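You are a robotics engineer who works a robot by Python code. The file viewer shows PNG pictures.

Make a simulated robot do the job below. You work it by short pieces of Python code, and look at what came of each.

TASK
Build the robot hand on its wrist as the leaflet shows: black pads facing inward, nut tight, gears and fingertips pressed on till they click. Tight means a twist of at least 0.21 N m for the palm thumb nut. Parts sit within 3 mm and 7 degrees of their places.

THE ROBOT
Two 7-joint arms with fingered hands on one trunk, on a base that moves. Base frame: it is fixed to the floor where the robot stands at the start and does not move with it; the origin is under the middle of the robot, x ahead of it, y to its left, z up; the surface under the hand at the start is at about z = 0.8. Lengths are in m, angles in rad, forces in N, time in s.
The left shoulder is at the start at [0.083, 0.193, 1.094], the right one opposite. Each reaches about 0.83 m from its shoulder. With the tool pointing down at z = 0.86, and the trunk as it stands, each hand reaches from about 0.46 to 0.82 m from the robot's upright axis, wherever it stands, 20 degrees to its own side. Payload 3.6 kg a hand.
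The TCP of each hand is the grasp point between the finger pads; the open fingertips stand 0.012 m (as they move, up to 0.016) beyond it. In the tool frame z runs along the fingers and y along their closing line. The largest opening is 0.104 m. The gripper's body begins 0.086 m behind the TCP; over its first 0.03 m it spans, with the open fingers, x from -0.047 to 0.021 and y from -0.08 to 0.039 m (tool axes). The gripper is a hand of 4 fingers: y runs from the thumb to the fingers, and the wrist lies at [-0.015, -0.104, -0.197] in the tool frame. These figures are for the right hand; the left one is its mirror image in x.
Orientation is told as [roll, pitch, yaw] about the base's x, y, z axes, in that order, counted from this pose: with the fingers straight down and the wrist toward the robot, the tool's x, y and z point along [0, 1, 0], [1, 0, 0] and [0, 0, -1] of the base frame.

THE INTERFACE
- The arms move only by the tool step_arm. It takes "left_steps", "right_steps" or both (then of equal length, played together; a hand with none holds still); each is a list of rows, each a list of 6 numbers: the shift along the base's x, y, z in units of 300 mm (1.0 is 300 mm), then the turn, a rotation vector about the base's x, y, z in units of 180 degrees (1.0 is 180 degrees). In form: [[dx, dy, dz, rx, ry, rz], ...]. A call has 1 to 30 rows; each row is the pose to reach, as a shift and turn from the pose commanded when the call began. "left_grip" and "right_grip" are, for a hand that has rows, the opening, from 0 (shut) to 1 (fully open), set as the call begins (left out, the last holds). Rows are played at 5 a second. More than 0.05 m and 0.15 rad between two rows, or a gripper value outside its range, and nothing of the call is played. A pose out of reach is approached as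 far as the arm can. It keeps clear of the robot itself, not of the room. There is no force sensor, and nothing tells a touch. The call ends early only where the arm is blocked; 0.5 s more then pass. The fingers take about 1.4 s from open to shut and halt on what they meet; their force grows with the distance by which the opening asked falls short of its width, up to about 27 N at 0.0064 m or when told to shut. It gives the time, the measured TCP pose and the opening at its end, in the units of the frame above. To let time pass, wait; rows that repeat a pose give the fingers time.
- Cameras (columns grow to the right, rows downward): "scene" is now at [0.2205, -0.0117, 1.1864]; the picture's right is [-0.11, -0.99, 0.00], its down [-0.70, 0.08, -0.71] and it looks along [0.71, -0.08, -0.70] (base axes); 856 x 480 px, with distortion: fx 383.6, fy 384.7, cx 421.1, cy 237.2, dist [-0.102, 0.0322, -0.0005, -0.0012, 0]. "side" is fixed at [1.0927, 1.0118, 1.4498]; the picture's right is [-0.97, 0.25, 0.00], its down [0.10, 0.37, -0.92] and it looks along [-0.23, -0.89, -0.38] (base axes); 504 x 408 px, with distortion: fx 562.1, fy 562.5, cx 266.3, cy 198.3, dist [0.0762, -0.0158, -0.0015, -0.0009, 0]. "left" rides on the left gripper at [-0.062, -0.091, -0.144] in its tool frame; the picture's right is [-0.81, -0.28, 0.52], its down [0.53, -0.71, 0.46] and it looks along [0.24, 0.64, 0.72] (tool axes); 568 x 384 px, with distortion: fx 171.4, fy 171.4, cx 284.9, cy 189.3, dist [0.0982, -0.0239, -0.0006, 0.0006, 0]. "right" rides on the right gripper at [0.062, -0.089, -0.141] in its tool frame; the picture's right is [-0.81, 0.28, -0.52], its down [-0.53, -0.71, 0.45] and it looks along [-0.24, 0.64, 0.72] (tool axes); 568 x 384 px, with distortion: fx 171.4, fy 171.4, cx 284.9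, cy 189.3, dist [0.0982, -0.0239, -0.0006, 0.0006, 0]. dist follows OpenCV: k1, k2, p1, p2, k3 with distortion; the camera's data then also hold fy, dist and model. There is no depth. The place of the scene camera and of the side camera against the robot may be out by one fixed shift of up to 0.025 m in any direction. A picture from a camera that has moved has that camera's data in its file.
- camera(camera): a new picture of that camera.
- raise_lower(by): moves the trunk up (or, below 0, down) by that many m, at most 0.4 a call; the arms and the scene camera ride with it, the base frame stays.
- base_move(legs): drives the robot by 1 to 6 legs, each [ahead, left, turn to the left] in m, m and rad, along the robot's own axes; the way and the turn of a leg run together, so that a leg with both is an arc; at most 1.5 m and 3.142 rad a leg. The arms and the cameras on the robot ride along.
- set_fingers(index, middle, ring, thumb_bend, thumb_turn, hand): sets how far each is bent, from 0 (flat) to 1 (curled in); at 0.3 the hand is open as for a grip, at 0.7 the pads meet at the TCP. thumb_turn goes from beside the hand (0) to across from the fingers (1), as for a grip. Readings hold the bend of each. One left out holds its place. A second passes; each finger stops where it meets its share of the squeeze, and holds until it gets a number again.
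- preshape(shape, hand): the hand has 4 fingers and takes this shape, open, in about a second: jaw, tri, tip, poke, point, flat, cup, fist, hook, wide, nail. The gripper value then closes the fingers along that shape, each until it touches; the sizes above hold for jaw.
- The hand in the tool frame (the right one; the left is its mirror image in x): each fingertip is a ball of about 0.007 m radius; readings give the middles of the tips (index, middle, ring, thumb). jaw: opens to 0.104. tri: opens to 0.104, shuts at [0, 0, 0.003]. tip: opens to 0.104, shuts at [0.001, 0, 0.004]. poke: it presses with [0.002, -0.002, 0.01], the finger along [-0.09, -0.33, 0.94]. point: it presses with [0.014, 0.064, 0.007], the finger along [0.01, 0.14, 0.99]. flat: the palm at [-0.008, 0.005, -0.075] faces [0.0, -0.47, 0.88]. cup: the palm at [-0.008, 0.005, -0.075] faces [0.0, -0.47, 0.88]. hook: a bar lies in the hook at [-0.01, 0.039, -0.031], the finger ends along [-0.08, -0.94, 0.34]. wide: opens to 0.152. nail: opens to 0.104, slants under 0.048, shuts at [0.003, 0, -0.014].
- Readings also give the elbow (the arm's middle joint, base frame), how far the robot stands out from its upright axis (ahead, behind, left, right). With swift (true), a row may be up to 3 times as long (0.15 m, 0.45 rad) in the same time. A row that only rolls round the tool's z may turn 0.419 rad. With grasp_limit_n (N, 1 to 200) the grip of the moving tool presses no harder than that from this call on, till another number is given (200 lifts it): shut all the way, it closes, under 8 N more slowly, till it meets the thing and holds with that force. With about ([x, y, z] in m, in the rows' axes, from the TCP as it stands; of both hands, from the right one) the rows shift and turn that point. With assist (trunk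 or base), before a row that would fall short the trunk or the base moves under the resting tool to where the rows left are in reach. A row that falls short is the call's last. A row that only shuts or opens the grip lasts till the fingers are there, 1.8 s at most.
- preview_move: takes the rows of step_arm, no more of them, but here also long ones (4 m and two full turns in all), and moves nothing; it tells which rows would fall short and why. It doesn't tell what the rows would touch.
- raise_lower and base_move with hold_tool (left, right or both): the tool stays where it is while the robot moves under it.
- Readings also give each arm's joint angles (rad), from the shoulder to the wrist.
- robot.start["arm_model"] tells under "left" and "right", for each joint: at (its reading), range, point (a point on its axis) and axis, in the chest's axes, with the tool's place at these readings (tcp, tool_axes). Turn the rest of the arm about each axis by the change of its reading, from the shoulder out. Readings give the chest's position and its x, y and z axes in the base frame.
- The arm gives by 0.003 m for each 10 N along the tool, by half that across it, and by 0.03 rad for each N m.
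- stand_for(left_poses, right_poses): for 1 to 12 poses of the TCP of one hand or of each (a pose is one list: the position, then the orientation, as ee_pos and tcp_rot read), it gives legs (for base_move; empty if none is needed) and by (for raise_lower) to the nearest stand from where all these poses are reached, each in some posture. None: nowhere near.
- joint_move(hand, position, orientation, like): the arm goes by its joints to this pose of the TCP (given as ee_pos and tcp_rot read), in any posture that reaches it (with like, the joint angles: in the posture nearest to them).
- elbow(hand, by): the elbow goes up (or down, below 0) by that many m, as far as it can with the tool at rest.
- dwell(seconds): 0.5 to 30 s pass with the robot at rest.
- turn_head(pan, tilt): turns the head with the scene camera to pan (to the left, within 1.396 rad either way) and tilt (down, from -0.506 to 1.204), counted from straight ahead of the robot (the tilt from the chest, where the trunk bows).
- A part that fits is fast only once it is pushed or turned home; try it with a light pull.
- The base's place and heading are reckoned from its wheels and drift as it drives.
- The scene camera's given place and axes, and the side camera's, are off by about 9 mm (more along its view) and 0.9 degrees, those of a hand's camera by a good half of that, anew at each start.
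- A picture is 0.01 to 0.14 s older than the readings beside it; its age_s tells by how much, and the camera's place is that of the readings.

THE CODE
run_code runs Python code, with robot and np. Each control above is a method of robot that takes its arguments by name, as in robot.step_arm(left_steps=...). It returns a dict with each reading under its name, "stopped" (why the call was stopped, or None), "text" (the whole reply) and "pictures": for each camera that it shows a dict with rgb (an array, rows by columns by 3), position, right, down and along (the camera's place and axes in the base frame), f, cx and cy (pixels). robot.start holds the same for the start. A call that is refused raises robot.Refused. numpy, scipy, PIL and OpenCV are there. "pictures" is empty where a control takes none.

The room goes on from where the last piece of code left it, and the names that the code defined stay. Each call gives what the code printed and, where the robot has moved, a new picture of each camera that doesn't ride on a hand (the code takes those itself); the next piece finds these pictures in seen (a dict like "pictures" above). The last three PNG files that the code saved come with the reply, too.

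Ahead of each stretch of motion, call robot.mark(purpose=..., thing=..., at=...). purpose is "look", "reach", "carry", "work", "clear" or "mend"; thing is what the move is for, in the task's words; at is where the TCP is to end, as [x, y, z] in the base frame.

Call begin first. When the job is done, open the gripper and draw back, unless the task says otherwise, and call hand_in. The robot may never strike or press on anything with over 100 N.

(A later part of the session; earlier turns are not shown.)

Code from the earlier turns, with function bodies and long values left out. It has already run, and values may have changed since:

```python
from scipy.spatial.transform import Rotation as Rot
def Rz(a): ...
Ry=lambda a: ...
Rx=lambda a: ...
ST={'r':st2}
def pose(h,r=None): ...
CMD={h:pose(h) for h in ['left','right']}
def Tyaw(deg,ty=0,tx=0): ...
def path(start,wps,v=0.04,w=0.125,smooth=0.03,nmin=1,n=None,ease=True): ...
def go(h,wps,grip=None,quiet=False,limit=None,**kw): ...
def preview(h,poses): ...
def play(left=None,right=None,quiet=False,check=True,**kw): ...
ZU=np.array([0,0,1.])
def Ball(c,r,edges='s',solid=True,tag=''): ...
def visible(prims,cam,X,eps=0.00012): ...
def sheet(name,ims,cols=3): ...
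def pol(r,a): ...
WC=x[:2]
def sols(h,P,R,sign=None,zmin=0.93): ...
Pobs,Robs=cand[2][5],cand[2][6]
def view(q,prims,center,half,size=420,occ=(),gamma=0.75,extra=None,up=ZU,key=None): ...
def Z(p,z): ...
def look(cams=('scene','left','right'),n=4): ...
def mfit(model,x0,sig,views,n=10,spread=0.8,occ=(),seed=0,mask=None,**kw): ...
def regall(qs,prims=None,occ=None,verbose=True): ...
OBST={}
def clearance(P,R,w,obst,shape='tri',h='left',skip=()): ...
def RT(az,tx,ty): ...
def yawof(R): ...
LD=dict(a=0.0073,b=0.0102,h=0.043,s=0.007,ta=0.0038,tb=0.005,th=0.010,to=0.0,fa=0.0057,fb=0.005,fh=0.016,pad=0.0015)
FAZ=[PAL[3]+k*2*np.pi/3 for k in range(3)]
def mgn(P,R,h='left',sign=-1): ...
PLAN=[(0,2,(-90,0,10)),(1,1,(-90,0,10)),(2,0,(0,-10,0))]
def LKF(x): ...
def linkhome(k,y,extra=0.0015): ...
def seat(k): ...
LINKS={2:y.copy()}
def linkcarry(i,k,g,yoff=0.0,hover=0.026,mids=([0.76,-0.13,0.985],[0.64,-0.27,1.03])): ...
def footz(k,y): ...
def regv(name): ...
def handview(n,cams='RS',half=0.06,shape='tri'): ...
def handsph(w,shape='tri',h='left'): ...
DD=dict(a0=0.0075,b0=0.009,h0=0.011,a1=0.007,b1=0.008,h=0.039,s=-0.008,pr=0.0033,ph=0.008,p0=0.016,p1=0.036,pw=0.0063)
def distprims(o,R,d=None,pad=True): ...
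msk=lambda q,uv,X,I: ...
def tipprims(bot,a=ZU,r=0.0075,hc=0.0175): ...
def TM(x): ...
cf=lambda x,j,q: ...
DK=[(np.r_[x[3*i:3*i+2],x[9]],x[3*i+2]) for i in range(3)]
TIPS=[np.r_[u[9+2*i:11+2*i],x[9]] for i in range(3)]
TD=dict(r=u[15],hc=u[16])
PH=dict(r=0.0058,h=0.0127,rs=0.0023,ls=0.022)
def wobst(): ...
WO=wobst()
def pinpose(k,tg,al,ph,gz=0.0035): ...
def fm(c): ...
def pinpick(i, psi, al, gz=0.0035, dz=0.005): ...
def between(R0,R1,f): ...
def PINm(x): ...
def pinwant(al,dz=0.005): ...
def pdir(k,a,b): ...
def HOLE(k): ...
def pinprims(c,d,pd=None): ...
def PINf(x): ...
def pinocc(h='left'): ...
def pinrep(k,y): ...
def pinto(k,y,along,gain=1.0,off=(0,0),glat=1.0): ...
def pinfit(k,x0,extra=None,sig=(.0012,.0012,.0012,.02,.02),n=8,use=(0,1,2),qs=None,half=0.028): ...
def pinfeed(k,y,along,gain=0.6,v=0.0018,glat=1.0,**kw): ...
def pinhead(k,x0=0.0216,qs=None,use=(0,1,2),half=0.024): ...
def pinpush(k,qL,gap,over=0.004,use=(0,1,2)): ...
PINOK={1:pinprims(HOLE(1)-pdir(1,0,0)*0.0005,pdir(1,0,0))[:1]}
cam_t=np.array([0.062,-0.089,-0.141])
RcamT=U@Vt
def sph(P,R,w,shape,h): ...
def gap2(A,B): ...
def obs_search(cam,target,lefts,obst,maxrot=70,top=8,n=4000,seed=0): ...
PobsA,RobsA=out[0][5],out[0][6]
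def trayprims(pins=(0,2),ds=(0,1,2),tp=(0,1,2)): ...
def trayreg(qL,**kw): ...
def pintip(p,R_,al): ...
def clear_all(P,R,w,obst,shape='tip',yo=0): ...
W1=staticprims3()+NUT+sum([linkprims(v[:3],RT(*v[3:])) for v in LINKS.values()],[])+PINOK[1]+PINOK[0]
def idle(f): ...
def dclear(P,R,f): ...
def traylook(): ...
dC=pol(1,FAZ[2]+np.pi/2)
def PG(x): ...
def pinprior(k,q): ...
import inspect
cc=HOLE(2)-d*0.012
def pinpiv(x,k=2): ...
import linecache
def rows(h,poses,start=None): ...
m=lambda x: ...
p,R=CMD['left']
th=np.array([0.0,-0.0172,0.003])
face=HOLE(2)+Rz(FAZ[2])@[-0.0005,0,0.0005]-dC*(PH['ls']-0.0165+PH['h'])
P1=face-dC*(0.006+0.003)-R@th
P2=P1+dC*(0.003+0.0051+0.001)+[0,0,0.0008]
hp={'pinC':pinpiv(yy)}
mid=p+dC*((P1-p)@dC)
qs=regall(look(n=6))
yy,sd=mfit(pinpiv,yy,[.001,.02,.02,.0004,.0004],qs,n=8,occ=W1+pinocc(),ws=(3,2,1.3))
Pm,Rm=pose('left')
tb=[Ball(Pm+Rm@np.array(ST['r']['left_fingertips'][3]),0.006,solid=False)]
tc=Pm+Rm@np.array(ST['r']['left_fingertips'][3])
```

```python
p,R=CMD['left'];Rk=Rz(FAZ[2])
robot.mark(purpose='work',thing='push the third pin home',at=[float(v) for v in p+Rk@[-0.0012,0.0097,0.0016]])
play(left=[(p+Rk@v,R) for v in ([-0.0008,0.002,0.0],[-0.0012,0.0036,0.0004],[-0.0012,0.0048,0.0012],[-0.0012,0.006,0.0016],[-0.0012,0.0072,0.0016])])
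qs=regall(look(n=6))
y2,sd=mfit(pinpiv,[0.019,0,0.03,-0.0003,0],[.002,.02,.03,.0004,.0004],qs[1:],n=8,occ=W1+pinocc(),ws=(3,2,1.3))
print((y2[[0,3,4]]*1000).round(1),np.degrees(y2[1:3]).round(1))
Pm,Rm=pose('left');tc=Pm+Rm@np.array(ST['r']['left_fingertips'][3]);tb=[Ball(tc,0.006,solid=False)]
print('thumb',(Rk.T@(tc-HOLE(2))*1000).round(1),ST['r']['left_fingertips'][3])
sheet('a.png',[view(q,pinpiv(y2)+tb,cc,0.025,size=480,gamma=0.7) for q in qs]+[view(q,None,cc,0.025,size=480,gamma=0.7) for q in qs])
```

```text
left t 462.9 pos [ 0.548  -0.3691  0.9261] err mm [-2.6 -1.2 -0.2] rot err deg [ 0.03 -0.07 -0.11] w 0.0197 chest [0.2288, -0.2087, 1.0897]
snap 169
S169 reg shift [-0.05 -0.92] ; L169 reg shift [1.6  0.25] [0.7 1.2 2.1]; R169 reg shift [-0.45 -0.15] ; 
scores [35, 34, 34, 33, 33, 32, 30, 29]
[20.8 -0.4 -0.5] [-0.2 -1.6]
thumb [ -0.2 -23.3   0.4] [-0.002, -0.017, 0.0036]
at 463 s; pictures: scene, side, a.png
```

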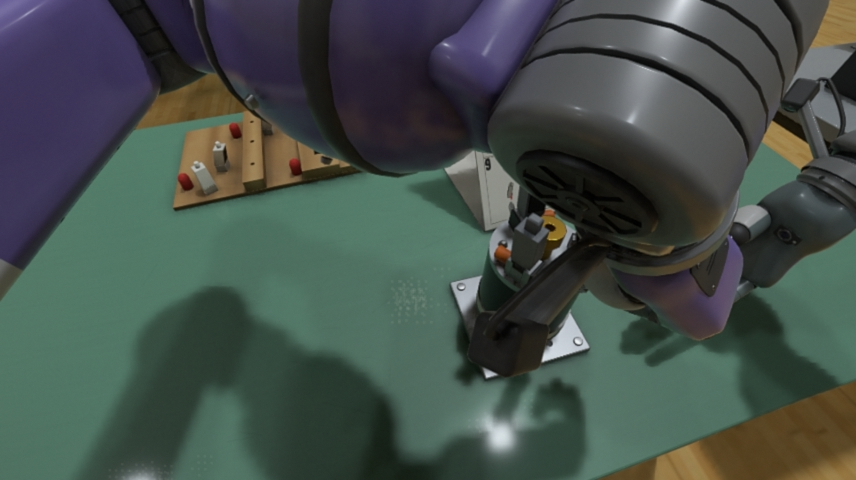

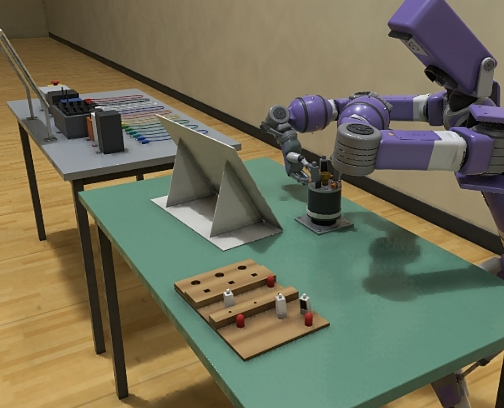

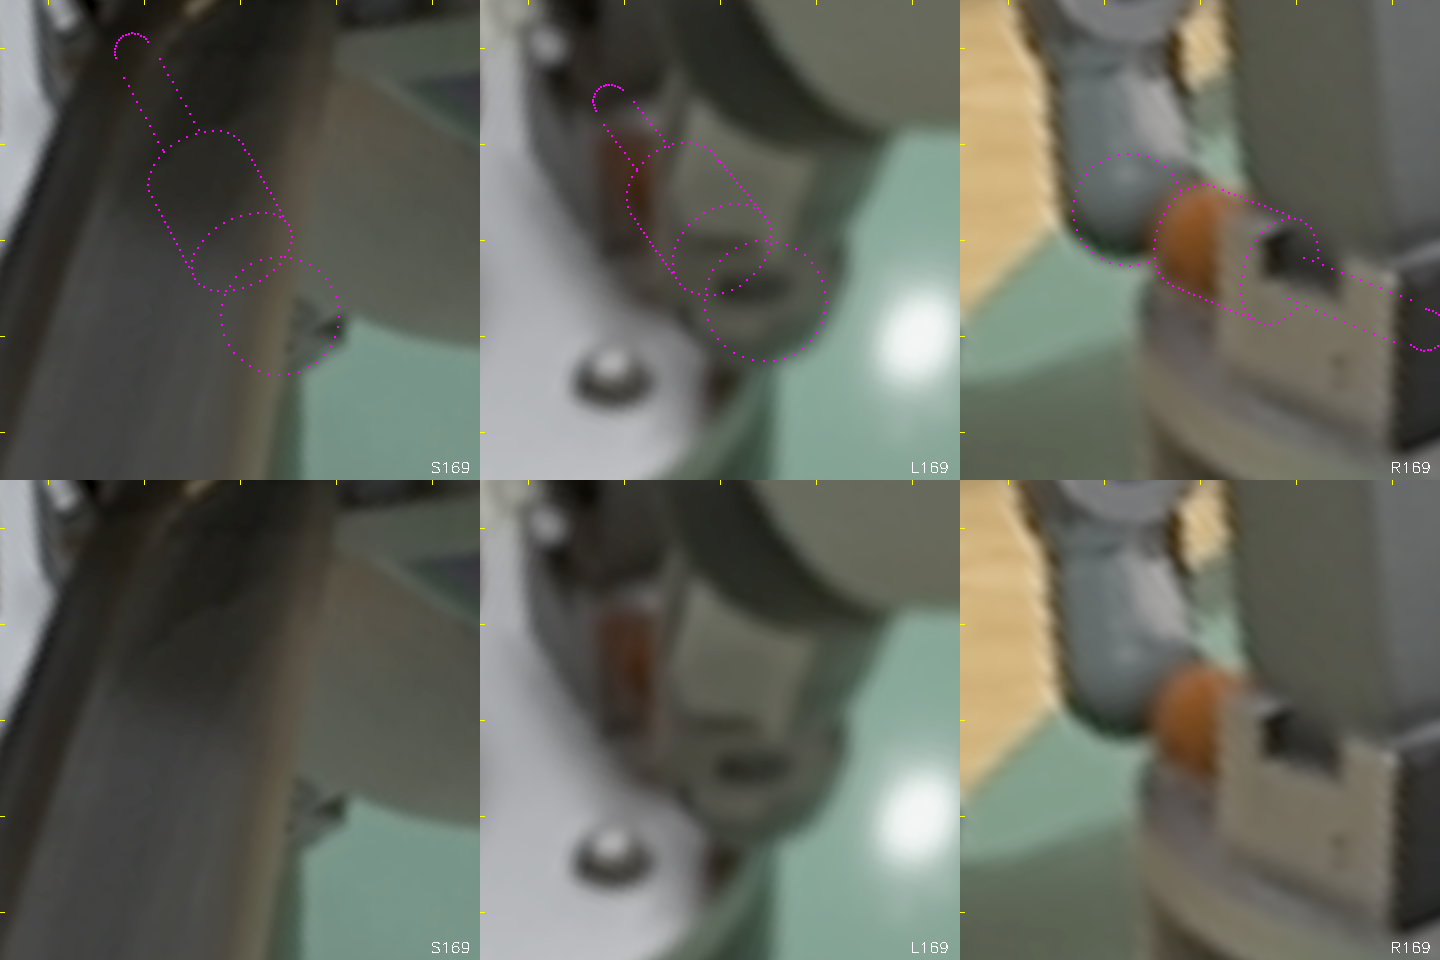

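```python
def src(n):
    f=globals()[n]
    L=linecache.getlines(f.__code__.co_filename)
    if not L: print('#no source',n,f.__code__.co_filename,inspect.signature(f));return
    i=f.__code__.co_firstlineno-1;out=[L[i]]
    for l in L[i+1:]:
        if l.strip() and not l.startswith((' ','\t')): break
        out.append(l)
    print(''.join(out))
for n in ['grasp','linktray','linkgrab','linkcarry','linkfit','linkto','linkdown','linkhome','seat','linkprims','distprims','tipprims','totray','trayreg','trayprims','movepart','shut','mgn','sols','handsph','handocc','clearance','obs_search','peck','pressgear']:
    try: src(n)
    except Exception as e: print(n,e)
print(LINKS,DK,DD,LD,TIPS,TD)
```

```text
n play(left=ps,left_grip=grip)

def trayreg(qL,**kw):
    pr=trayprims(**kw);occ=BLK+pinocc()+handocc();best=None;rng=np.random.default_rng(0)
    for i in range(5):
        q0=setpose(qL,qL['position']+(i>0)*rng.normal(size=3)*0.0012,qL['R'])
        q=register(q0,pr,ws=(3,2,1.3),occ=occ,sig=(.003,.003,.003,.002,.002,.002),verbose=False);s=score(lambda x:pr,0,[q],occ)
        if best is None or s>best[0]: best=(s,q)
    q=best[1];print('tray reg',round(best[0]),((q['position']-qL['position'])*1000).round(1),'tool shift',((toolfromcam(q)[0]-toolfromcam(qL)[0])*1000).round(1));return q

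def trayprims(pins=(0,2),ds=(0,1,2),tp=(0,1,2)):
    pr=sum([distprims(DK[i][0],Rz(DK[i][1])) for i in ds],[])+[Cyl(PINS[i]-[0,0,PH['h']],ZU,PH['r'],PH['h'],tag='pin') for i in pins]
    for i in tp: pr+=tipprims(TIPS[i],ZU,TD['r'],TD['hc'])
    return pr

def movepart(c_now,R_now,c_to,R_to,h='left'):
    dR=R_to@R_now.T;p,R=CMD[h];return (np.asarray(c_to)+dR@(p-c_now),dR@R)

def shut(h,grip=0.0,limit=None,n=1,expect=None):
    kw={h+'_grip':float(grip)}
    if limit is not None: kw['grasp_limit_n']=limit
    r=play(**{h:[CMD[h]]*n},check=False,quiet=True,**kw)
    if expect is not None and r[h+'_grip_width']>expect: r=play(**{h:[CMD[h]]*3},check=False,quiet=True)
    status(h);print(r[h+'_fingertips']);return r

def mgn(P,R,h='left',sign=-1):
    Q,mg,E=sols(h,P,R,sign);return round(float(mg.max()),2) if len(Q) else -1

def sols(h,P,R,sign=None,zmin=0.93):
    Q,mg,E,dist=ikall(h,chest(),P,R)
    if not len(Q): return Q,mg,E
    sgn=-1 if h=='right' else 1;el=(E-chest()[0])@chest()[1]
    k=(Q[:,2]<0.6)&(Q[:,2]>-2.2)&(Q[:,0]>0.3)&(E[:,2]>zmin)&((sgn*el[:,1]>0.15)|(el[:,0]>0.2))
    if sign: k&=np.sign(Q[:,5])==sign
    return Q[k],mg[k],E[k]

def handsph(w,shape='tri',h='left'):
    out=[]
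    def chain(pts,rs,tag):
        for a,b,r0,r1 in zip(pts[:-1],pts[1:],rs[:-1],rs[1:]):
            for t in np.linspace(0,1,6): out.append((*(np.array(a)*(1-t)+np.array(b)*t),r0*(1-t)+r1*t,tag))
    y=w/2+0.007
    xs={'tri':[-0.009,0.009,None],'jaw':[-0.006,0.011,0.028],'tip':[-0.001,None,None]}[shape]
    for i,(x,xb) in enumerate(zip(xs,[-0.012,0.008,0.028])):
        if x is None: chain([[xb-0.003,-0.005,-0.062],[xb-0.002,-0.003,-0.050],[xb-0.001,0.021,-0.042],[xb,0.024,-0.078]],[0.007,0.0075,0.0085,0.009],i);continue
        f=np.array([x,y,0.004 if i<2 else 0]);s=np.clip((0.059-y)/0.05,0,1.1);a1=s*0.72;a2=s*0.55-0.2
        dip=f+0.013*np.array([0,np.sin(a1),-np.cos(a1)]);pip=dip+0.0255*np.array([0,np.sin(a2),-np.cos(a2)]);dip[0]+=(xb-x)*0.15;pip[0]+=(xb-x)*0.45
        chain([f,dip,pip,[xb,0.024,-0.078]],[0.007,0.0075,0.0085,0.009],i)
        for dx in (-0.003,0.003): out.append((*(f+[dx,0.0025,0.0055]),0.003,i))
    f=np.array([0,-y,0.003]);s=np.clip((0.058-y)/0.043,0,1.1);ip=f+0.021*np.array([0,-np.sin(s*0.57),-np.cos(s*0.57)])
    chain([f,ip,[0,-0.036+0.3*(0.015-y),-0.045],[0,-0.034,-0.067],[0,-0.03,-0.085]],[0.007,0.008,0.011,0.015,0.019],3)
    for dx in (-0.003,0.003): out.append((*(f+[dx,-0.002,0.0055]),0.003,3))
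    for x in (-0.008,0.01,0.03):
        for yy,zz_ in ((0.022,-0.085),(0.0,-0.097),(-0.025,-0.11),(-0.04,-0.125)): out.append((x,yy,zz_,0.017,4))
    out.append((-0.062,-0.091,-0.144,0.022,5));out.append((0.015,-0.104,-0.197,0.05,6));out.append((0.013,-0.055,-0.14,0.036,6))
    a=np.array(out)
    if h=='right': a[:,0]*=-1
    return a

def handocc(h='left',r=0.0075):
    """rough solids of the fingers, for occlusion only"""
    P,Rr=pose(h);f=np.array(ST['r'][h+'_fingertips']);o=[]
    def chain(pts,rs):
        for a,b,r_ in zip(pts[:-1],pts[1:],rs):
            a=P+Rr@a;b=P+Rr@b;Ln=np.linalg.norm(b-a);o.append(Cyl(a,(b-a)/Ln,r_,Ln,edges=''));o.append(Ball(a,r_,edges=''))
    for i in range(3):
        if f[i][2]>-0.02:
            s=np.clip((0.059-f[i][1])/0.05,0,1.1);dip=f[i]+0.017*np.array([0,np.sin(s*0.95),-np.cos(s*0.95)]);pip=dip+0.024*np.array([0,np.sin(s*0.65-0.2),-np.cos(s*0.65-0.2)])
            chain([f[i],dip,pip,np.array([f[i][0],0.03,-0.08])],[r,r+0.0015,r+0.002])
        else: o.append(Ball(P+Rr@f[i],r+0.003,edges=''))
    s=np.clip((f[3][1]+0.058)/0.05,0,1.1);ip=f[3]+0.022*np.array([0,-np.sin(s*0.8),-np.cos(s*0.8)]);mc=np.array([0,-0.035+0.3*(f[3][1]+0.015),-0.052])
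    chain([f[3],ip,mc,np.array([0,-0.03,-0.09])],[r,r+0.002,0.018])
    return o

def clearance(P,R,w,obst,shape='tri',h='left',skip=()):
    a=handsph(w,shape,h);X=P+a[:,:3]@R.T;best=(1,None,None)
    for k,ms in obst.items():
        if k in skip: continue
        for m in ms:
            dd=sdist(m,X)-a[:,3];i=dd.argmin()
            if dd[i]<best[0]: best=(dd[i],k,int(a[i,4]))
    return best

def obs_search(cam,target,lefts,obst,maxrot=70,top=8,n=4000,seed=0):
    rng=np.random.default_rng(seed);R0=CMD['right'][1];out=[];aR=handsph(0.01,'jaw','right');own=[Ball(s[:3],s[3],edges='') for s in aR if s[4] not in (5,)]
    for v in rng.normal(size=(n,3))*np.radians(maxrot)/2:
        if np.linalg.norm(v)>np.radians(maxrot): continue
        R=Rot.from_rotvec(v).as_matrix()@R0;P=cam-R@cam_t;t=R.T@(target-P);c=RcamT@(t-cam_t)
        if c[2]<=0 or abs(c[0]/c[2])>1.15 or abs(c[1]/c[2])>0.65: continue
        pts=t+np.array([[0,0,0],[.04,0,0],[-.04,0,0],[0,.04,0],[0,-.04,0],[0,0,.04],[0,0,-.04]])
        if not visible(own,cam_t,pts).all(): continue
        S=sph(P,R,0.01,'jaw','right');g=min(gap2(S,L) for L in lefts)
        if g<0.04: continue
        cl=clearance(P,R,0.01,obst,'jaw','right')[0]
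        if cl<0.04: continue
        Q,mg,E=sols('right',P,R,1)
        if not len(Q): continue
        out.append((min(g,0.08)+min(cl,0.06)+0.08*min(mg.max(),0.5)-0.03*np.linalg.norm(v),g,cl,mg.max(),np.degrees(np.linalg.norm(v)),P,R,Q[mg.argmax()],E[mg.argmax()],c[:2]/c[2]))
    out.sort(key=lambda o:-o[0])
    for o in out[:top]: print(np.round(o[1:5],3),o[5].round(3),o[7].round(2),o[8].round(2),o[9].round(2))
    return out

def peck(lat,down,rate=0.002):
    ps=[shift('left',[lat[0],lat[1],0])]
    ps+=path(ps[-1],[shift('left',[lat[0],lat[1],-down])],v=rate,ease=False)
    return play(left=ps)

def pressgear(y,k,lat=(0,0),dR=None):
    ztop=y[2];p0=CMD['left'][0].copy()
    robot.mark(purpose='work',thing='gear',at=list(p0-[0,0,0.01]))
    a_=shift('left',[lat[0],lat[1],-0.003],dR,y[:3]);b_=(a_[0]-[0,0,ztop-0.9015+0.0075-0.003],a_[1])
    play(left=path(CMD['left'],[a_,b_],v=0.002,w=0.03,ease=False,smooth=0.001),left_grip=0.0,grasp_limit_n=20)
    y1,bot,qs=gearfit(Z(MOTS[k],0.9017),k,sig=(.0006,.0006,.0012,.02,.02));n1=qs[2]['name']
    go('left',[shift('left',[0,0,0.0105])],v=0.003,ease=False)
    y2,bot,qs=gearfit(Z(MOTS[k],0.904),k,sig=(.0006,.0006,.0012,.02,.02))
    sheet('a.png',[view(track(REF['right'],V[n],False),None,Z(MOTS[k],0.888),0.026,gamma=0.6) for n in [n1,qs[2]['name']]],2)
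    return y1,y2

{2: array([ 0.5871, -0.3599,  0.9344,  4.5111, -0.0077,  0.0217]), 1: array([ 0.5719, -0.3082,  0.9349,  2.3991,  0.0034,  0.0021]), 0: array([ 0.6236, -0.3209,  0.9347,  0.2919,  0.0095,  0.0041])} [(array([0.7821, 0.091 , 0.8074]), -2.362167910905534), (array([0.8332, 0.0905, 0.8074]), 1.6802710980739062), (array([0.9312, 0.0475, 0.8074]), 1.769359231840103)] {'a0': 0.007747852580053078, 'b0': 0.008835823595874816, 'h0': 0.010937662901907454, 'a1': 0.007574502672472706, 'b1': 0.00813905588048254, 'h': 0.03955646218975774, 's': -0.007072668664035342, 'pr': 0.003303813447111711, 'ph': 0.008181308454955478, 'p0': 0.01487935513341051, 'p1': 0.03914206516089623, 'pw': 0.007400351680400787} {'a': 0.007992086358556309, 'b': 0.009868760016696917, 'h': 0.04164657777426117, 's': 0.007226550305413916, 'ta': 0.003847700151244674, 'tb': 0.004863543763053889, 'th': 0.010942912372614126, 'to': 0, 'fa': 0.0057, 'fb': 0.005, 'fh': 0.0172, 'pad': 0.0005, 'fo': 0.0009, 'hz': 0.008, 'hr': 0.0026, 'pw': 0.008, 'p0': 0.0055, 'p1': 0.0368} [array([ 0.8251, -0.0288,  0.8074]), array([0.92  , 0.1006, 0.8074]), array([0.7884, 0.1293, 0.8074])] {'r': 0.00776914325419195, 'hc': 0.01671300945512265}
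at 463 s; pictures: none, as the robot has not moved
```

```python
for n in ['grasp','linktray','linkgrab','linkcarry','linkfit','linkto','linkdown','linkhome','seat','linkprims','distprims','tipprims','totray']:
    try: src(n)
    except Exception as e: print(n,e)
```

```text
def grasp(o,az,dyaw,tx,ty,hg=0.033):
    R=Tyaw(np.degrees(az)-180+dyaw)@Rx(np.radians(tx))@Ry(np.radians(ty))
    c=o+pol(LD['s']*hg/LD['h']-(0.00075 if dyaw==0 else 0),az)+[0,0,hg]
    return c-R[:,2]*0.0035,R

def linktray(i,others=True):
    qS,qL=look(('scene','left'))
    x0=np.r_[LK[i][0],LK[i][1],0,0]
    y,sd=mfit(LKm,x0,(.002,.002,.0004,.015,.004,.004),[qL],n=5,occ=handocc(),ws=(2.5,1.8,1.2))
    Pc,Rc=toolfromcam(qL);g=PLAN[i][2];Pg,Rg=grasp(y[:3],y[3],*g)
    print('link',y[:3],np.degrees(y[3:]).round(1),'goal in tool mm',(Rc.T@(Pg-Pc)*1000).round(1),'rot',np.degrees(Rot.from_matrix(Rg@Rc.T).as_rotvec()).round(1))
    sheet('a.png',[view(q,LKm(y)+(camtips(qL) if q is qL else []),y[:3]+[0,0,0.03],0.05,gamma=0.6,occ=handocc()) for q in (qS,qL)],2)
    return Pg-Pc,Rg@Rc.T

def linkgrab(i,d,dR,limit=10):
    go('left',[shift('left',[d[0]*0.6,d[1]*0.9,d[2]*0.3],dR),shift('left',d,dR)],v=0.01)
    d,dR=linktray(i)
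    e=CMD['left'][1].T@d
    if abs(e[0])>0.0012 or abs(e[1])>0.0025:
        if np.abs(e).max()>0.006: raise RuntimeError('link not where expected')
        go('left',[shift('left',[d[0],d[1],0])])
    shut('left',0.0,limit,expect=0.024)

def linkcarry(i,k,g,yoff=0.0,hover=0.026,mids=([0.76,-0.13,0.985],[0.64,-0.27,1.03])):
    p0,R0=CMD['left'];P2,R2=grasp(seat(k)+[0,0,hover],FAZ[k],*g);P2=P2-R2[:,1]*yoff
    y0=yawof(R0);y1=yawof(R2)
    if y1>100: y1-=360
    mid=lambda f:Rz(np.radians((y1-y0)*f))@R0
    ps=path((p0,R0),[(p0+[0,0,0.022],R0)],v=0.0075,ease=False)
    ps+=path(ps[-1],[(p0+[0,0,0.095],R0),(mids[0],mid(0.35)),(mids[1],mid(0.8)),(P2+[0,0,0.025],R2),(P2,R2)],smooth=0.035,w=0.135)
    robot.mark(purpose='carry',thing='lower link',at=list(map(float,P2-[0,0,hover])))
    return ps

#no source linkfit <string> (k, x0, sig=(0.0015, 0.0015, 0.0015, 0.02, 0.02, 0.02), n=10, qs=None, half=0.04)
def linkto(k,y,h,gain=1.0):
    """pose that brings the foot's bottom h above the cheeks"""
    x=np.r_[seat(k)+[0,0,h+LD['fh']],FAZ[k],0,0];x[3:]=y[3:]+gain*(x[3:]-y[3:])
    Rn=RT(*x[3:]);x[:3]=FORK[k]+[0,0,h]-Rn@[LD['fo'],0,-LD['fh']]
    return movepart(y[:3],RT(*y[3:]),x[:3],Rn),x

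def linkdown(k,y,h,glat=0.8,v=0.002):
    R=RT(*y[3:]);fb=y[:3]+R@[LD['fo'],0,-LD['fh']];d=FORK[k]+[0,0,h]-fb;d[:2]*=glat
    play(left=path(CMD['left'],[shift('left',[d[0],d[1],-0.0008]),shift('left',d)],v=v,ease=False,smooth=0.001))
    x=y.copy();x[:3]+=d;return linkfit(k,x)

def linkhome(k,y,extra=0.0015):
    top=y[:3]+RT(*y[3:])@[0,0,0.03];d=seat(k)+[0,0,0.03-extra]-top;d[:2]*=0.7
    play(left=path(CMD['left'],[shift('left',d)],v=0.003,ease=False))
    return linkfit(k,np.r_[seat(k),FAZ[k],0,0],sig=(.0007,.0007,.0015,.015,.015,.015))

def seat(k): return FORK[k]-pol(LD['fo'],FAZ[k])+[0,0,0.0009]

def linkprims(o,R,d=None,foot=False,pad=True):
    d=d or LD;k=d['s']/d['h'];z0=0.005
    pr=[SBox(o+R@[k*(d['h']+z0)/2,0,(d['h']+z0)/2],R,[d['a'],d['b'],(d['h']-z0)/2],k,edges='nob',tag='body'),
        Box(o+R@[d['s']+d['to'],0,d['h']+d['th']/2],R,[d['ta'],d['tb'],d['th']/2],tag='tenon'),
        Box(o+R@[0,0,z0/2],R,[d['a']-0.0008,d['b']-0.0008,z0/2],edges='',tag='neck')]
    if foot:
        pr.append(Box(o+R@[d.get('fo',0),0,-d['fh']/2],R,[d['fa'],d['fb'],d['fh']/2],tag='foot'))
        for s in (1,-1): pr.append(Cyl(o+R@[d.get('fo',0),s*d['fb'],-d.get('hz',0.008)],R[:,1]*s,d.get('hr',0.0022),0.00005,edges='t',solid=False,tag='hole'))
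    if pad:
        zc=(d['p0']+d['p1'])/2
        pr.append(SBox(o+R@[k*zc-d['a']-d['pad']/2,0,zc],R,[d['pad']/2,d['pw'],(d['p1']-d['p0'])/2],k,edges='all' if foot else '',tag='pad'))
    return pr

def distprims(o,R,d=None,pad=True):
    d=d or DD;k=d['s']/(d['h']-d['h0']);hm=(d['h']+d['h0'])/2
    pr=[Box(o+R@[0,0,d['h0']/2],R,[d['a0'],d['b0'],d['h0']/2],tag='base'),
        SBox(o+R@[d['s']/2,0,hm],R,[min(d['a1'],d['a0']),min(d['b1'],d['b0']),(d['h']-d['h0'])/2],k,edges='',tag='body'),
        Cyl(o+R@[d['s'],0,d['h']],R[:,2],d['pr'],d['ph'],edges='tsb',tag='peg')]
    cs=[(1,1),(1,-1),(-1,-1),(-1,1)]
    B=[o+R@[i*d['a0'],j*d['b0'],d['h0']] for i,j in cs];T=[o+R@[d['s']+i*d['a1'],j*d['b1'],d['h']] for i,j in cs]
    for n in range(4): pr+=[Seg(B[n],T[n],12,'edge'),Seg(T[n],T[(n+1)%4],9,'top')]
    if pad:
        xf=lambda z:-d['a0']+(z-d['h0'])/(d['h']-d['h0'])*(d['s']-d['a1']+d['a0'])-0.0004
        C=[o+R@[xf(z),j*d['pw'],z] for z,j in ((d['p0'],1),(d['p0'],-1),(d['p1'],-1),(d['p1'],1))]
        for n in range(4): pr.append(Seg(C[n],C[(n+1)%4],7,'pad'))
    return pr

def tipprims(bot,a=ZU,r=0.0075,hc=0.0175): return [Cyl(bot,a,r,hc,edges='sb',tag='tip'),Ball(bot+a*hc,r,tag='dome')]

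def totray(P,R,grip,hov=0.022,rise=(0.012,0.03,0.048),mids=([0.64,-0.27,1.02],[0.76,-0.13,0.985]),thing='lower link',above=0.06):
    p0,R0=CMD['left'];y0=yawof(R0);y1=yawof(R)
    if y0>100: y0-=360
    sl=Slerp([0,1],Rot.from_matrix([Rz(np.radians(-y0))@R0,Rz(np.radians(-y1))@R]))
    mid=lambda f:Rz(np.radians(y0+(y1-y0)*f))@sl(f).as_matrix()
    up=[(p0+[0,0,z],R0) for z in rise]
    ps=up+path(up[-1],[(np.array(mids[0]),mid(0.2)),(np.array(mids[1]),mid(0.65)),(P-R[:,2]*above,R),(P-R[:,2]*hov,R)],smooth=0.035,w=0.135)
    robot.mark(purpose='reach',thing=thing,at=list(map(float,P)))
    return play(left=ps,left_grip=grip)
at 463 s; pictures: none, as the robot has not moved
```

```python
for n in ['sph','gap2','visible','RT','idle','fm','register','fit','score']:
    try: src(n)
    except Exception as e: print(n,e)
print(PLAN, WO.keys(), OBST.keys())
sheet('a.png',[view(qs[2],None,np.r_[WC,0.985],0.075,size=720,gamma=0.7)],2)
```

```text
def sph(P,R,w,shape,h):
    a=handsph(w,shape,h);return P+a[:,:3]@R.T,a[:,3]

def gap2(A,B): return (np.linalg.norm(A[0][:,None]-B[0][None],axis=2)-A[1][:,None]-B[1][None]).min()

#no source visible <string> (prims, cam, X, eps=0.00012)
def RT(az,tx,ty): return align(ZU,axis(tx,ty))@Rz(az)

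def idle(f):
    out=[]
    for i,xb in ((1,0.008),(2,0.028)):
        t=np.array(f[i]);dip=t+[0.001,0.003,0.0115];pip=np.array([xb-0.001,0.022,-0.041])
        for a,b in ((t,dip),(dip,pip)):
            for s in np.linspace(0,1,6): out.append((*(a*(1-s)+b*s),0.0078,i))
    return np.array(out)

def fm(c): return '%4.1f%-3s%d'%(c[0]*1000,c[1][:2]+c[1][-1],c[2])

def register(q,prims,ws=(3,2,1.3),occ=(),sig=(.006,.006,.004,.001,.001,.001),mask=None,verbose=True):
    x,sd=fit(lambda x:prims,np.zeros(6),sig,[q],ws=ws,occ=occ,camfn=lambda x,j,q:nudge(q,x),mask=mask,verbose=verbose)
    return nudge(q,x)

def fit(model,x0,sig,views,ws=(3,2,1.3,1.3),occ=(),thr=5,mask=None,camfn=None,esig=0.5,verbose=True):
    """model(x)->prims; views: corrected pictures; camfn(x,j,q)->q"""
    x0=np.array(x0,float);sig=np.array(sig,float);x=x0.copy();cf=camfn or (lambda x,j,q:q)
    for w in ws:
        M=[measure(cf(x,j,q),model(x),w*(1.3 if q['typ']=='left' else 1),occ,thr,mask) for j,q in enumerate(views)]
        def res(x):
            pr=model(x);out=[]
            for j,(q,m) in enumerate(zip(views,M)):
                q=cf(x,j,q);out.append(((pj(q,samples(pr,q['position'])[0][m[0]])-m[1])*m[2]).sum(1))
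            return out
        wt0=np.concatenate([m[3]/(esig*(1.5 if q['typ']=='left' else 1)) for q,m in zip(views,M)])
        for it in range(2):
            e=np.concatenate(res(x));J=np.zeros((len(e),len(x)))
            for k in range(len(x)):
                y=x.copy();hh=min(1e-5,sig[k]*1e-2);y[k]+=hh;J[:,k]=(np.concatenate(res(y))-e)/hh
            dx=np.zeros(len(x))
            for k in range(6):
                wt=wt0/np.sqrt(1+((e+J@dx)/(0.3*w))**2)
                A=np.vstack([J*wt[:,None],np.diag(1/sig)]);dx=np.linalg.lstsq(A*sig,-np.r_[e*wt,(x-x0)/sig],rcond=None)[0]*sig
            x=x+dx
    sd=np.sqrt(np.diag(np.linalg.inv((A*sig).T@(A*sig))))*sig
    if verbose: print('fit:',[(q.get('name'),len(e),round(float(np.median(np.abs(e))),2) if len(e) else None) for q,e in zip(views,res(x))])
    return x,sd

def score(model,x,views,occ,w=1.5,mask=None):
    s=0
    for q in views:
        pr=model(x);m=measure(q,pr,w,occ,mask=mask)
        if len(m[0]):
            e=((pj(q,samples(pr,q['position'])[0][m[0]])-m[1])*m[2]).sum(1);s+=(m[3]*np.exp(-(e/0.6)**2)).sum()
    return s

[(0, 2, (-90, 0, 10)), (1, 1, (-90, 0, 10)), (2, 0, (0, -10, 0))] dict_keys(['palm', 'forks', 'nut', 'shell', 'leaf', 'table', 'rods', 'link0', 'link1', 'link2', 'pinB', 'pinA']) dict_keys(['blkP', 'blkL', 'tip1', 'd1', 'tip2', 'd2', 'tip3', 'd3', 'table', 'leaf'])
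at 463 s; pictures: a.png
```

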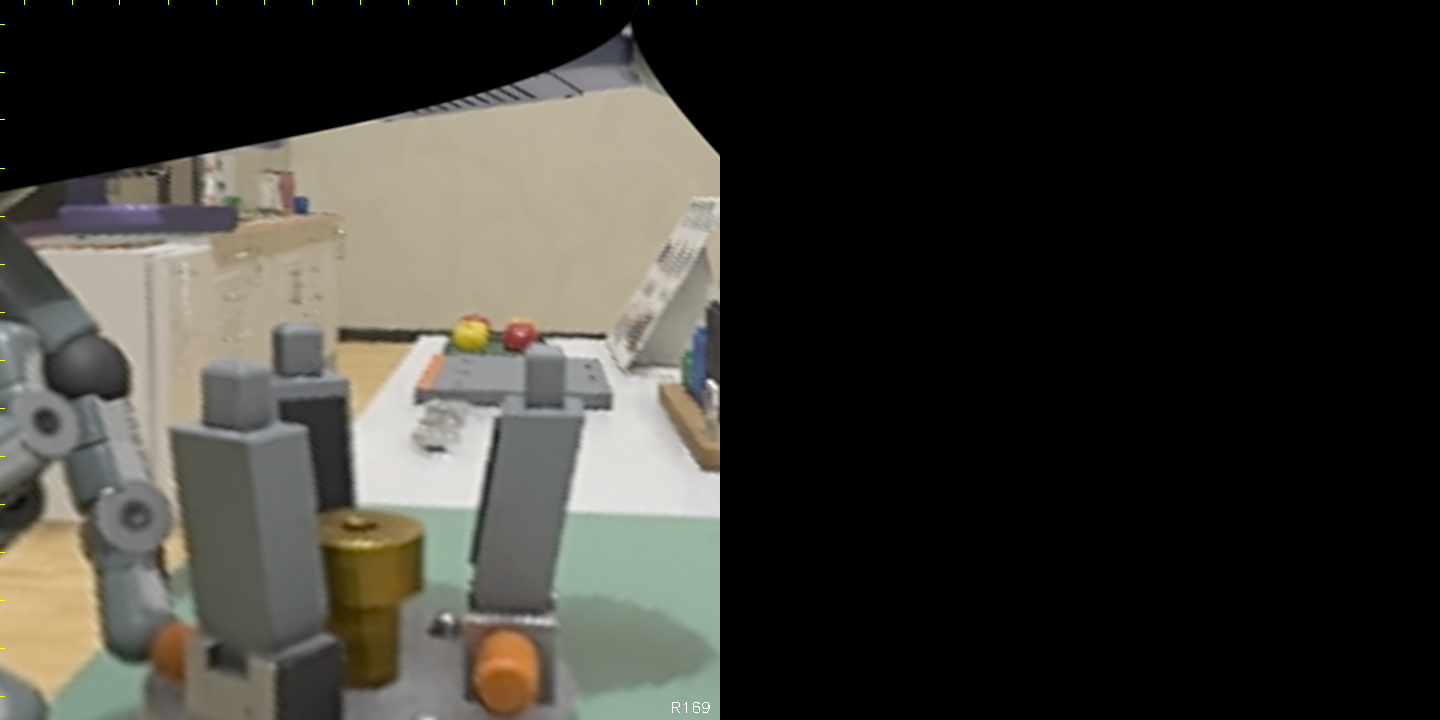

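```python
def ltop(k):
    x=LINKS[k];R=RT(*x[3:]);return x[:3]+R@[LD['s'],0,LD['h']]
def dseat(k): return Z(seat(k)+pol(LD['s'],FAZ[k]),0.9762)
for k in range(3): print(k,ltop(k),dseat(k))
def dgrasp(o,az,dyaw,tx=0,ty=0,hg=0.030):
    R=Tyaw(np.degrees(az)+dyaw)@Rx(np.radians(tx))@Ry(np.radians(ty))
    c=o+pol(DD['s']*(hg-DD['h0'])/(DD['h']-DD['h0'])-0.0003,az)+[0,0,hg]
    return c-R[:,2]*0.0035,R
camS=qs[0]['position']
def segd(a,b,c,d):
    s=np.linspace(0,1,40)[:,None];return np.linalg.norm((a+(b-a)*s)[:,None]-(c+(d-c)*s)[None],axis=2).min()
def headview(P,R,T):
    Q,mg,E=sols('left',P,R,-1)
    if not len(Q): return None
    E=E[mg.argmax()];W=P+R@[0.015,-0.104,-0.197];X,r=sph(P,R,0.016,'tri','left')
    s=np.linspace(0,0.97,120)[:,None];L=camS+(T-camS)*s
    return round(min(segd(camS,T,E,W)-0.06,(np.linalg.norm(L[:,None]-X[None],axis=2)-r).min()),3)
for i in range(3):
    for dy in (90,-90,0,180):
        for ty in (0,):
            P,R=dgrasp(*DK[i],dy,0,ty);m0=mgn(P,R)
            if m0<0: continue
            ob={k:v for k,v in OBST.items() if k!='d%d'%(i+1)}
            print('d',i+1,dy,'yaw',round(yawof(R)),'m',m0,fm(clearance(P,R,0.03,ob)),'|',end=' ')
            for k in range(3):
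                P2,R2=dgrasp(dseat(k),FAZ[k],dy,0,ty)
                print('ABC'[k],round(yawof(R2)),mgn(P2,R2),mgn(P2+[0,0,.05],R2),headview(P2,R2,dseat(k)+[0,0,0.01]),end=' | ')
            print()
```

```text
0 [ 0.6309 -0.3186  0.9762] [ 0.6311 -0.3187  0.9762]
1 [ 0.5667 -0.3032  0.9766] [ 0.5666 -0.3033  0.9762]
2 [ 0.5853 -0.3661  0.9762] [ 0.5855 -0.3668  0.9762]
d 1 90 yaw -45 m 0.89  6.5d221 | A 107 -1 -1 None | B -133 0.6 0.53 0.008 | C -13 0.29 0.26 -0.002 | 
d 1 -90 yaw 135 m 0.1  5.5ti30 | A -73 0.47 0.56 0.006 | B 47 0.07 -1 0.014 | C 167 0.19 0.08 0.001 | 
d 1 0 yaw -135 m 0.18 10.9ti33 | A 17 0.19 0.1 0.007 | B 137 0.13 0.05 -0.002 | C -103 0.63 0.62 0.011 | 
d 1 180 yaw 45 m 0.45  2.4ti31 | A -163 0.33 0.26 -0.001 | B -43 0.18 0.28 -0.0 | C 77 0.03 -1 0.009 | 
d 2 -90 yaw 6 m 0.76  7.0d113 | A -73 0.47 0.56 0.006 | B 47 0.07 -1 0.014 | C 167 0.19 0.08 0.001 | 
d 2 0 yaw 96 m 0.22  6.1blP3 | A 17 0.19 0.1 0.007 | B 137 0.13 0.05 -0.002 | C -103 0.63 0.62 0.011 | 
d 2 180 yaw -84 m 0.59  4.0blP1 | A -163 0.33 0.26 -0.001 | B -43 0.18 0.28 -0.0 | C 77 0.03 -1 0.009 | 
d 3 -90 yaw 11 m 0.94  6.2blP1 | A -73 0.47 0.56 0.006 | B 47 0.07 -1 0.014 | C 167 0.19 0.08 0.001 |
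at 463 s; pictures: none, as the robot has not moved
```

```python
for i,k,dy in ((1,1,-90),(1,1,180),(1,2,-90),(0,2,90),(0,1,90),(2,0,-90)):
    for tx,ty in ((0,0),(0,12),(0,-12),(10,0),(-10,0)):
        P,R=dgrasp(*DK[i],dy,tx,ty);ob={kk:v for kk,v in OBST.items() if kk!='d%d'%(i+1)}
        P2,R2=dgrasp(dseat(k),FAZ[k],dy,tx,ty)
        print('d',i+1,'ABC'[k],dy,tx,ty,'m',mgn(P,R),fm(clearance(P,R,0.03,ob)),'|',mgn(P2,R2),mgn(P2+[0,0,.05],R2),headview(P2,R2,dseat(k)+[0,0,0.01]))
```

```text
d 2 B -90 0 0 m 0.76  7.0d113 | 0.07 -1 0.014
d 2 B -90 0 12 m 0.73  9.2d113 | 0.05 -1 0.014
d 2 B -90 0 -12 m 0.81  4.6d113 | 0.06 0.03 0.014
d 2 B -90 10 0 m 0.8  9.6blP0 | 0.16 0.07 0.013
d 2 B -90 -10 0 m 0.62  3.3d113 | 0.04 -1 0.013
d 2 B 180 0 0 m 0.59  4.0blP1 | 0.18 0.28 -0.0
d 2 B 180 0 12 m 0.78  5.4blP0 | 0.2 0.27 0.0
d 2 B 180 0 -12 m -1  2.1blP1 | 0.18 0.27 -0.001
d 2 B 180 10 0 m 0.67  1.7blP1 | 0.33 0.36 0.001
d 2 B 180 -10 0 m 0.49  8.0blP1 | 0.04 0.13 -0.001
d 2 C -90 0 0 m 0.76  7.0d113 | 0.19 0.08 0.001
d 2 C -90 0 12 m 0.73  9.2d113 | 0.27 0.2 0.001
d 2 C -90 0 -12 m 0.81  4.6d113 | 0.08 -1 0.001
d 2 C -90 10 0 m 0.8  9.6blP0 | 0.29 0.22 -0.002
d 2 C -90 -10 0 m 0.62  3.3d113 | 0.06 -1 0.001
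d 1 C 90 0 0 m 0.89  6.5d221 | 0.29 0.26 -0.002
d 1 C 90 0 12 m 0.71  8.6d221 | 0.25 0.18 -0.001
d 1 C 90 0 -12 m 0.85  4.0d221 | 0.31 0.31 -0.002
d 1 C 90 10 0 m 0.93  4.2d221 | 0.32 0.28 -0.0
d 1 C 90 -10 0 m 0.72  8.9d221 | 0.24 0.22 -0.002
d 1 B 90 0 0 m 0.89  6.5d221 | 0.6 0.53 0.008
d 1 B 90 0 12 m 0.71  8.6d221 | 0.5 0.58 0.007
d 1 B 90 0 -12 m 0.85  4.0d221 | 0.51 0.43 0.009
d 1 B 90 10 0 m 0.93  4.2d221 | 0.51 0.44 0.007
d 1 B 90 -10 0 m 0.72  8.9d221 | 0.59 0.53 0.009
d 3 A -90 0 0 m 0.94  6.2blP1 | 0.47 0.56 0.006
d 3 A -90 0 12 m 0.8  7.7blP1 | 0.37 0.45 0.005
d 3 A -90 0 -12 m 1.09  6.1blP1 | 0.57 0.64 0.006
d 3 A -90 10 0 m 0.83  3.8blP1 | 0.56 0.5 0.007
d 3 A -90 -10 0 m 1.01  6.4blP3 | 0.35 0.43 0.004
at 463 s; pictures: none, as the robot has not moved
```

```python
DPLAN=[(0,1,(90,0,0)),(2,0,(-90,0,0)),(1,2,(-90,0,12))]
PINOK[2]=pinprims(HOLE(2)+dC*(0.021-PH['ls']),dC)[:1]
WO['pinC']=PINOK[2];W1=W1+PINOK[2]
lefts=[]
for i,k,g in DPLAN:
    P2,R2=dgrasp(dseat(k),FAZ[k],*g)
    lefts+=[sph(P2+[0,0,z],R2,0.03,'tri','left') for z in (0,0.04)]
for k in range(3): lefts.append(sph(dseat(k)+[0,0,0.055],Tyaw(-75),0.03,'tri','left'))
WO2=dict(WO)
for k in range(3): WO2['d'+'ABC'[k]]=[m for m in distprims(dseat(k),Rz(FAZ[k])) if m['k']!='seg']+tipprims(dseat(k)+Rz(FAZ[k])@[DD['s'],0,DD['h']],ZU,TD['r'],TD['hc'])
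print(Pobs,Pobs+Robs@cam_t,PobsA+RobsA@cam_t)
best={}
for az in (-100,-88):
    cam=np.r_[WC,1.055]+pol(0.2,np.radians(az));print(az,cam)
    best[az]=obs_search(cam,np.r_[WC,1.0],lefts,WO2,maxrot=70,top=5,n=3000)
```

```text
[ 0.4803 -0.4302  0.9433] [ 0.5724 -0.5704  1.0023] [ 0.6935 -0.557   1.004 ]
-100 [ 0.56   -0.5269  1.055 ]
[ 0.099  0.091  0.635 10.236] [ 0.473 -0.423  0.939] [ 2.32  1.03 -1.82  1.88 -0.7   1.32 -1.78] [ 0.23 -0.7   1.1 ] [-1.1  -0.05]
[ 0.097  0.083  0.592 11.382] [ 0.48  -0.418  0.939] [ 2.35  1.05 -1.84  1.92 -0.72  1.26 -1.65] [ 0.23 -0.7   1.1 ] [-1.06  0.08]
[ 0.098  0.087  0.635 12.795] [ 0.473 -0.414  0.948] [ 2.3   1.03 -1.82  1.88 -0.64  1.31 -1.81] [ 0.23 -0.7   1.1 ] [-0.98 -0.11]
[ 0.09   0.078  0.595 13.55 ] [ 0.481 -0.41   0.946] [ 2.33  1.05 -1.84  1.92 -0.67  1.23 -1.71] [ 0.23 -0.7   1.1 ] [-0.94  0.02]
[ 0.099  0.085  0.632 13.556] [ 0.484 -0.429  0.927] [ 2.32  1.03 -1.82  1.88 -0.77  1.27 -1.82] [ 0.23 -0.7   1.1 ] [-1.14  0.  ]
-88 [ 0.6017 -0.5298  1.055 ]
[0.094 0.091 0.5   4.064] [ 0.493 -0.44   0.946] [ 2.47  0.87 -1.99  1.69 -0.63  1.47 -1.72] [ 0.28 -0.68  1.13] [-1.11  0.24]
[0.101 0.091 0.525 4.89 ] [ 0.495 -0.445  0.941] [ 2.43  0.86 -1.97  1.65 -0.63  1.48 -1.9 ] [ 0.28 -0.68  1.13] [-1.14  0.1 ]
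[0.098 0.081 0.543 7.528] [ 0.507 -0.444  0.932] [ 2.28  0.9  -1.77  1.67 -0.77  1.46 -1.83] [ 0.28 -0.69  1.1 ] [-1.11  0.18]
[0.094 0.079 0.549 8.098] [ 0.505 -0.439  0.937] [ 2.42  0.86 -1.98  1.66 -0.62  1.4  -1.94] [ 0.28 -0.68  1.12] [-1.04  0.11]
[0.088 0.089 0.498 8.537] [ 0.487 -0.429  0.963] [ 2.42  0.86 -1.98  1.66 -0.5   1.51 -1.83] [ 0.28 -0.68  1.13] [-0.96  0.01]
at 463 s; pictures: none, as the robot has not moved
```

```python
aR=handsph(0.01,'jaw','right');own=[Ball(s[:3],s[3],edges='') for s in aR if s[4] not in (5,)]
PT=np.array([Z(dseat(k),z)+pol(d,FAZ[k]) for k in range(3) for z in (0.93,0.976,1.02,1.07) for d in (-0.015,0.01)])
def obs2(cam,n=6000,maxrot=45,seed=1):
    rng=np.random.default_rng(seed);R0=CMD['right'][1];out=[]
    for v in rng.normal(size=(n,3))*np.radians(maxrot)/2:
        if np.linalg.norm(v)>np.radians(maxrot): continue
        R=Rot.from_rotvec(v).as_matrix()@R0;P=cam-R@cam_t;t=(PT-P)@R;c=(t-cam_t)@RcamT.T
        u=c[:,:2]/c[:,2:]
        if (c[:,2]<=0).any() or np.abs(u[:,0]).max()>1.3 or np.abs(u[:,1]).max()>0.85: continue
        if not visible(own,cam_t,t).all(): continue
        S=sph(P,R,0.01,'jaw','right');g=min(gap2(S,L) for L in lefts)
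        cl=clearance(P,R,0.01,WO2,'jaw','right')[0]
        if min(g,cl)<0.04: continue
        m=mgn(P,R,'right',1)
        if m<0.2: continue
        out.append((min(g,0.07)+min(cl,0.06)+0.05*min(m,0.5)-0.03*np.linalg.norm(v),g,cl,m,np.degrees(np.linalg.norm(v)),P,R,u))
    out.sort(key=lambda o:-o[0])
    for o in out[:4]: print(np.round(o[1:5],3),o[5].round(3),o[7].min(0).round(2),o[7].max(0).round(2))
    return out
for az,r_ in ((-100,0.2),(-100,0.22),(-90,0.21)):
    cam=np.r_[WC,1.055]+pol(r_,np.radians(az));print(az,r_);best[az,r_]=obs2(cam,3000)
```

```text
-100 0.2
[ 0.072  0.082  0.65  34.923] [ 0.462 -0.385  1.011] [-1.2  -0.84] [-0.06 -0.05]
[ 0.071  0.071  0.7   36.124] [ 0.47  -0.391  0.983] [-1.2  -0.73] [-0.02 -0.09]
[ 0.066  0.071  0.62  29.775] [ 0.477 -0.383  0.99 ] [-1.24 -0.62] [-0.11  0.12]
[ 0.065  0.073  0.58  27.658] [ 0.48  -0.381  0.992] [-1.27 -0.55] [-0.18  0.24]
-100 0.22
[ 0.072  0.072  0.64  27.049] [ 0.488 -0.406  0.969] [-1.27 -0.43] [-0.2   0.25]
[ 0.072  0.084  0.6   27.375] [ 0.477 -0.4    0.994] [-1.25 -0.49] [-0.27  0.26]
[ 0.08   0.092  0.63  27.607] [ 0.468 -0.403  0.998] [-1.3  -0.59] [-0.27  0.17]
[ 0.072  0.083  0.62  27.658] [ 0.477 -0.4    0.992] [-1.23 -0.51] [-0.24  0.22]
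-90 0.21
[ 0.07   0.077  0.49  30.323] [ 0.482 -0.414  1.001] [-1.26 -0.72] [-0.13  0.04]
[ 0.069  0.083  0.49  29.267] [ 0.48  -0.409  1.016] [-1.27 -0.7 ] [-0.21  0.12]
[ 0.069  0.079  0.49  30.137] [ 0.481 -0.411  1.01 ] [-1.24 -0.72] [-0.15  0.07]
[ 0.069  0.072  0.51  31.907] [ 0.486 -0.415  0.99 ] [-1.23 -0.68] [-0.09  0.01]
at 463 s; pictures: none, as the robot has not moved
```

```python
o=best[-100,0.2][1];PobsB,RobsB=o[5],o[6]
i,k,g=DPLAN[0];Pg,Rg=dgrasp(*DK[i],*g)
p0,R0=CMD['left'];print(p0,yawof(R0),Pg,yawof(Rg))
out=pol(1,FAZ[2])
st=[(p0-dC*0.004,R0),(p0-dC*0.012+[0,0,0.006],R0)]
wp=[(p0-dC*0.022+[0,0,0.05],between(R0,Rg,0.08)),([0.535,-0.335,1.03],between(R0,Rg,0.25)),([0.62,-0.24,1.035],between(R0,Rg,0.5)),([0.745,-0.06,0.97],between(R0,Rg,0.85)),(Pg+[0,0,0.085],Rg),(Pg+[0,0,0.048],Rg)]
psL=st+path(st[-1],wp,smooth=0.035,w=0.135)
pr=path(CMD['right'],[([0.53,-0.44,0.94],between(CMD['right'][1],RobsB,0.5)),(PobsB,RobsB)],v=0.03,w=0.09)
psR=[CMD['right']]*7+pr;print(len(psL),len(psR))
psR+=[psR[-1]]*(len(psL)-len(psR))
for (P,R),(P2,R2) in zip(psL,psR):
    print(P.round(3),fm(clearance(P,R,0.019,{**WO,**OBST},'tip')),mgn(P,R),'|',P2.round(3),fm(clearance(P2,R2,0.01,WO,'jaw','right')),round(gap2(sph(P,R,0.019,'tip','left'),sph(P2,R2,0.01,'jaw','right')),3))
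print(preview('left',psL)['text'],preview('right',psR)['text'])
print(fm(clearance(*psL[-1],0.104,OBST)))
```

```text
[ 0.5506 -0.3679  0.9263] -107.96770754342705 [0.7856 0.0945 0.8409] -45.34225179612176
20 16
[ 0.547 -0.367  0.926]  1.8piC3 0.21 | [ 0.586 -0.47   0.893] 59.9tae1 0.077
[ 0.539 -0.365  0.932]  9.8piC3 0.2 | [ 0.586 -0.47   0.893] 59.9tae1 0.083
[ 0.535 -0.364  0.951] 22.9piC3 0.2 | [ 0.586 -0.47   0.893] 59.9tae1 0.091
[ 0.531 -0.357  0.986] 31.6li13 0.21 | [ 0.586 -0.47   0.893] 59.9tae1 0.114
[ 0.535 -0.34   1.017] 33.0li13 0.22 | [ 0.586 -0.47   0.893] 59.9tae1 0.144
[ 0.553 -0.315  1.031] 35.7li13 0.21 | [ 0.586 -0.47   0.893] 59.9tae1 0.167
[ 0.58  -0.285  1.033] 31.8li10 0.21 | [ 0.586 -0.47   0.893] 59.9tae1 0.188
[ 0.606 -0.256  1.034] 54.2li00 0.22 | [ 0.579 -0.466  0.898] 64.2tae2 0.208
[ 0.63  -0.226  1.029] 70.9li00 0.24 | [ 0.565 -0.459  0.91 ] 69.1shl0 0.227
[ 0.652 -0.195  1.019] 91.2li00 0.26 | [ 0.551 -0.451  0.922] 64.5shl0 0.25
[ 0.673 -0.164  1.007] 116.9li00 0.29 | [ 0.536 -0.443  0.934] 62.3shl0 0.277
[ 0.695 -0.133  0.996] 148.4li00 0.34 | [ 0.522 -0.433  0.946] 63.9pam0 0.306
[ 0.716 -0.102  0.985] 154.5lef0 0.41 | [ 0.507 -0.422  0.956] 65.0piC0 0.338
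[ 0.737 -0.07   0.974] 152.8blL0 0.49 | [ 0.492 -0.41   0.967] 66.4piC0 0.37
[ 0.751 -0.036  0.963] 133.3blL0 0.57 | [ 0.477 -0.398  0.977] 68.0piC0 0.401
[0.761 0.001 0.953] 118.0blP0 0.64 | [ 0.47  -0.391  0.983] 70.8piC0 0.428
[0.771 0.037 0.942] 88.4d113 0.73 | [ 0.47  -0.391  0.983] 70.8piC0 0.46
[0.781 0.076 0.93 ] 64.9d113 0.85 | [ 0.47  -0.391  0.983] 70.8piC0 0.495
[0.786 0.095 0.909] 43.6d110 0.89 | [ 0.47  -0.391  0.983] 70.8piC0 0.51
[0.786 0.095 0.889] 25.7d110 0.85 | [ 0.47  -0.391  0.983] 70.8piC0 0.507
every row is in reach
left fingertips at the last pose, as now bent (base frame): [[0.796, 0.083, 0.885], [0.788, 0.103, 0.937], [0.797, 0.117, 0.944], [0.771, 0.105, 0.886]] every row is in reach
right fingertips at the last pose, as now bent (base frame): [[0.478, -0.381, 0.976], [0.464, -0.386, 0.968], [0.454, -0.395, 0.958], [0.466, -0.394, 0.994]]
29.2d221
at 463 s; pictures: scene, side
```

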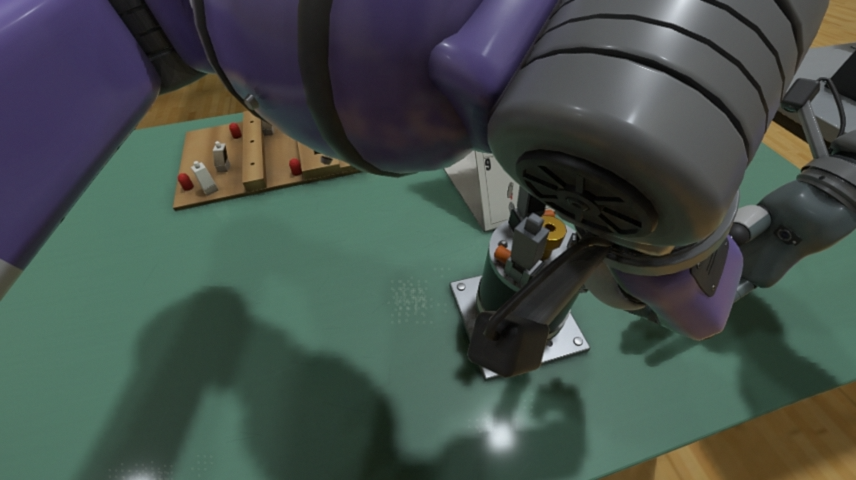

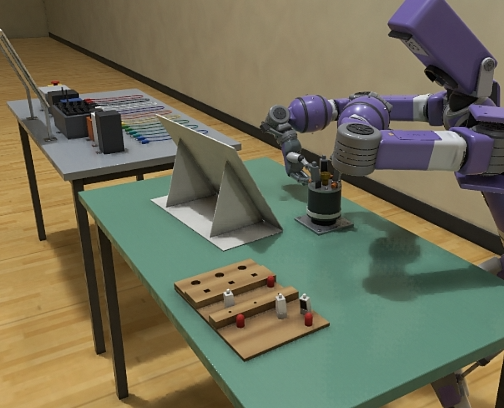

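```python
robot.mark(purpose='clear',thing='third pin',at=[float(v) for v in psL[2][0]])
play(left=psL[:3])
qs=regall(look(n=6))
y2,sd=mfit(pinpiv,[0.0205,0,0.01,-0.0003,0],[.0015,.02,.02,.0004,.0004],qs,n=8,occ=W1[:-1]+pinocc(),ws=(3,2,1.3))
print((y2[[0,3,4]]*1000).round(1),np.degrees(y2[1:3]).round(1))
sheet('a.png',[view(q,pinpiv(y2)[:1],cc+dC*0.008,0.025,size=480,gamma=0.7,occ=W1[:-1]) for q in qs]+[view(q,None,cc+dC*0.008,0.025,size=480,gamma=0.7) for q in qs])
```

```text
left t 464.0 pos [ 0.5334 -0.3654  0.9512] err mm [-1.3 -1.3 -0.3] rot err deg [ 0.1   0.   -0.22] w 0.0199 chest [0.2291, -0.2087, 1.0897]
snap 170
S170 reg shift [-0.37 -0.96] ; L170 reg shift [ 0.52 -0.57] [-0.1  2.8  2.5]; R170 reg shift [-0.44 -0.16] ; 
scores [58, 57, 57, 57, 57, 57, 56, 56]
[21.2 -0.2 -0.7] [ 0.  -1.2]
at 464 s; pictures: scene, side, a.png
```

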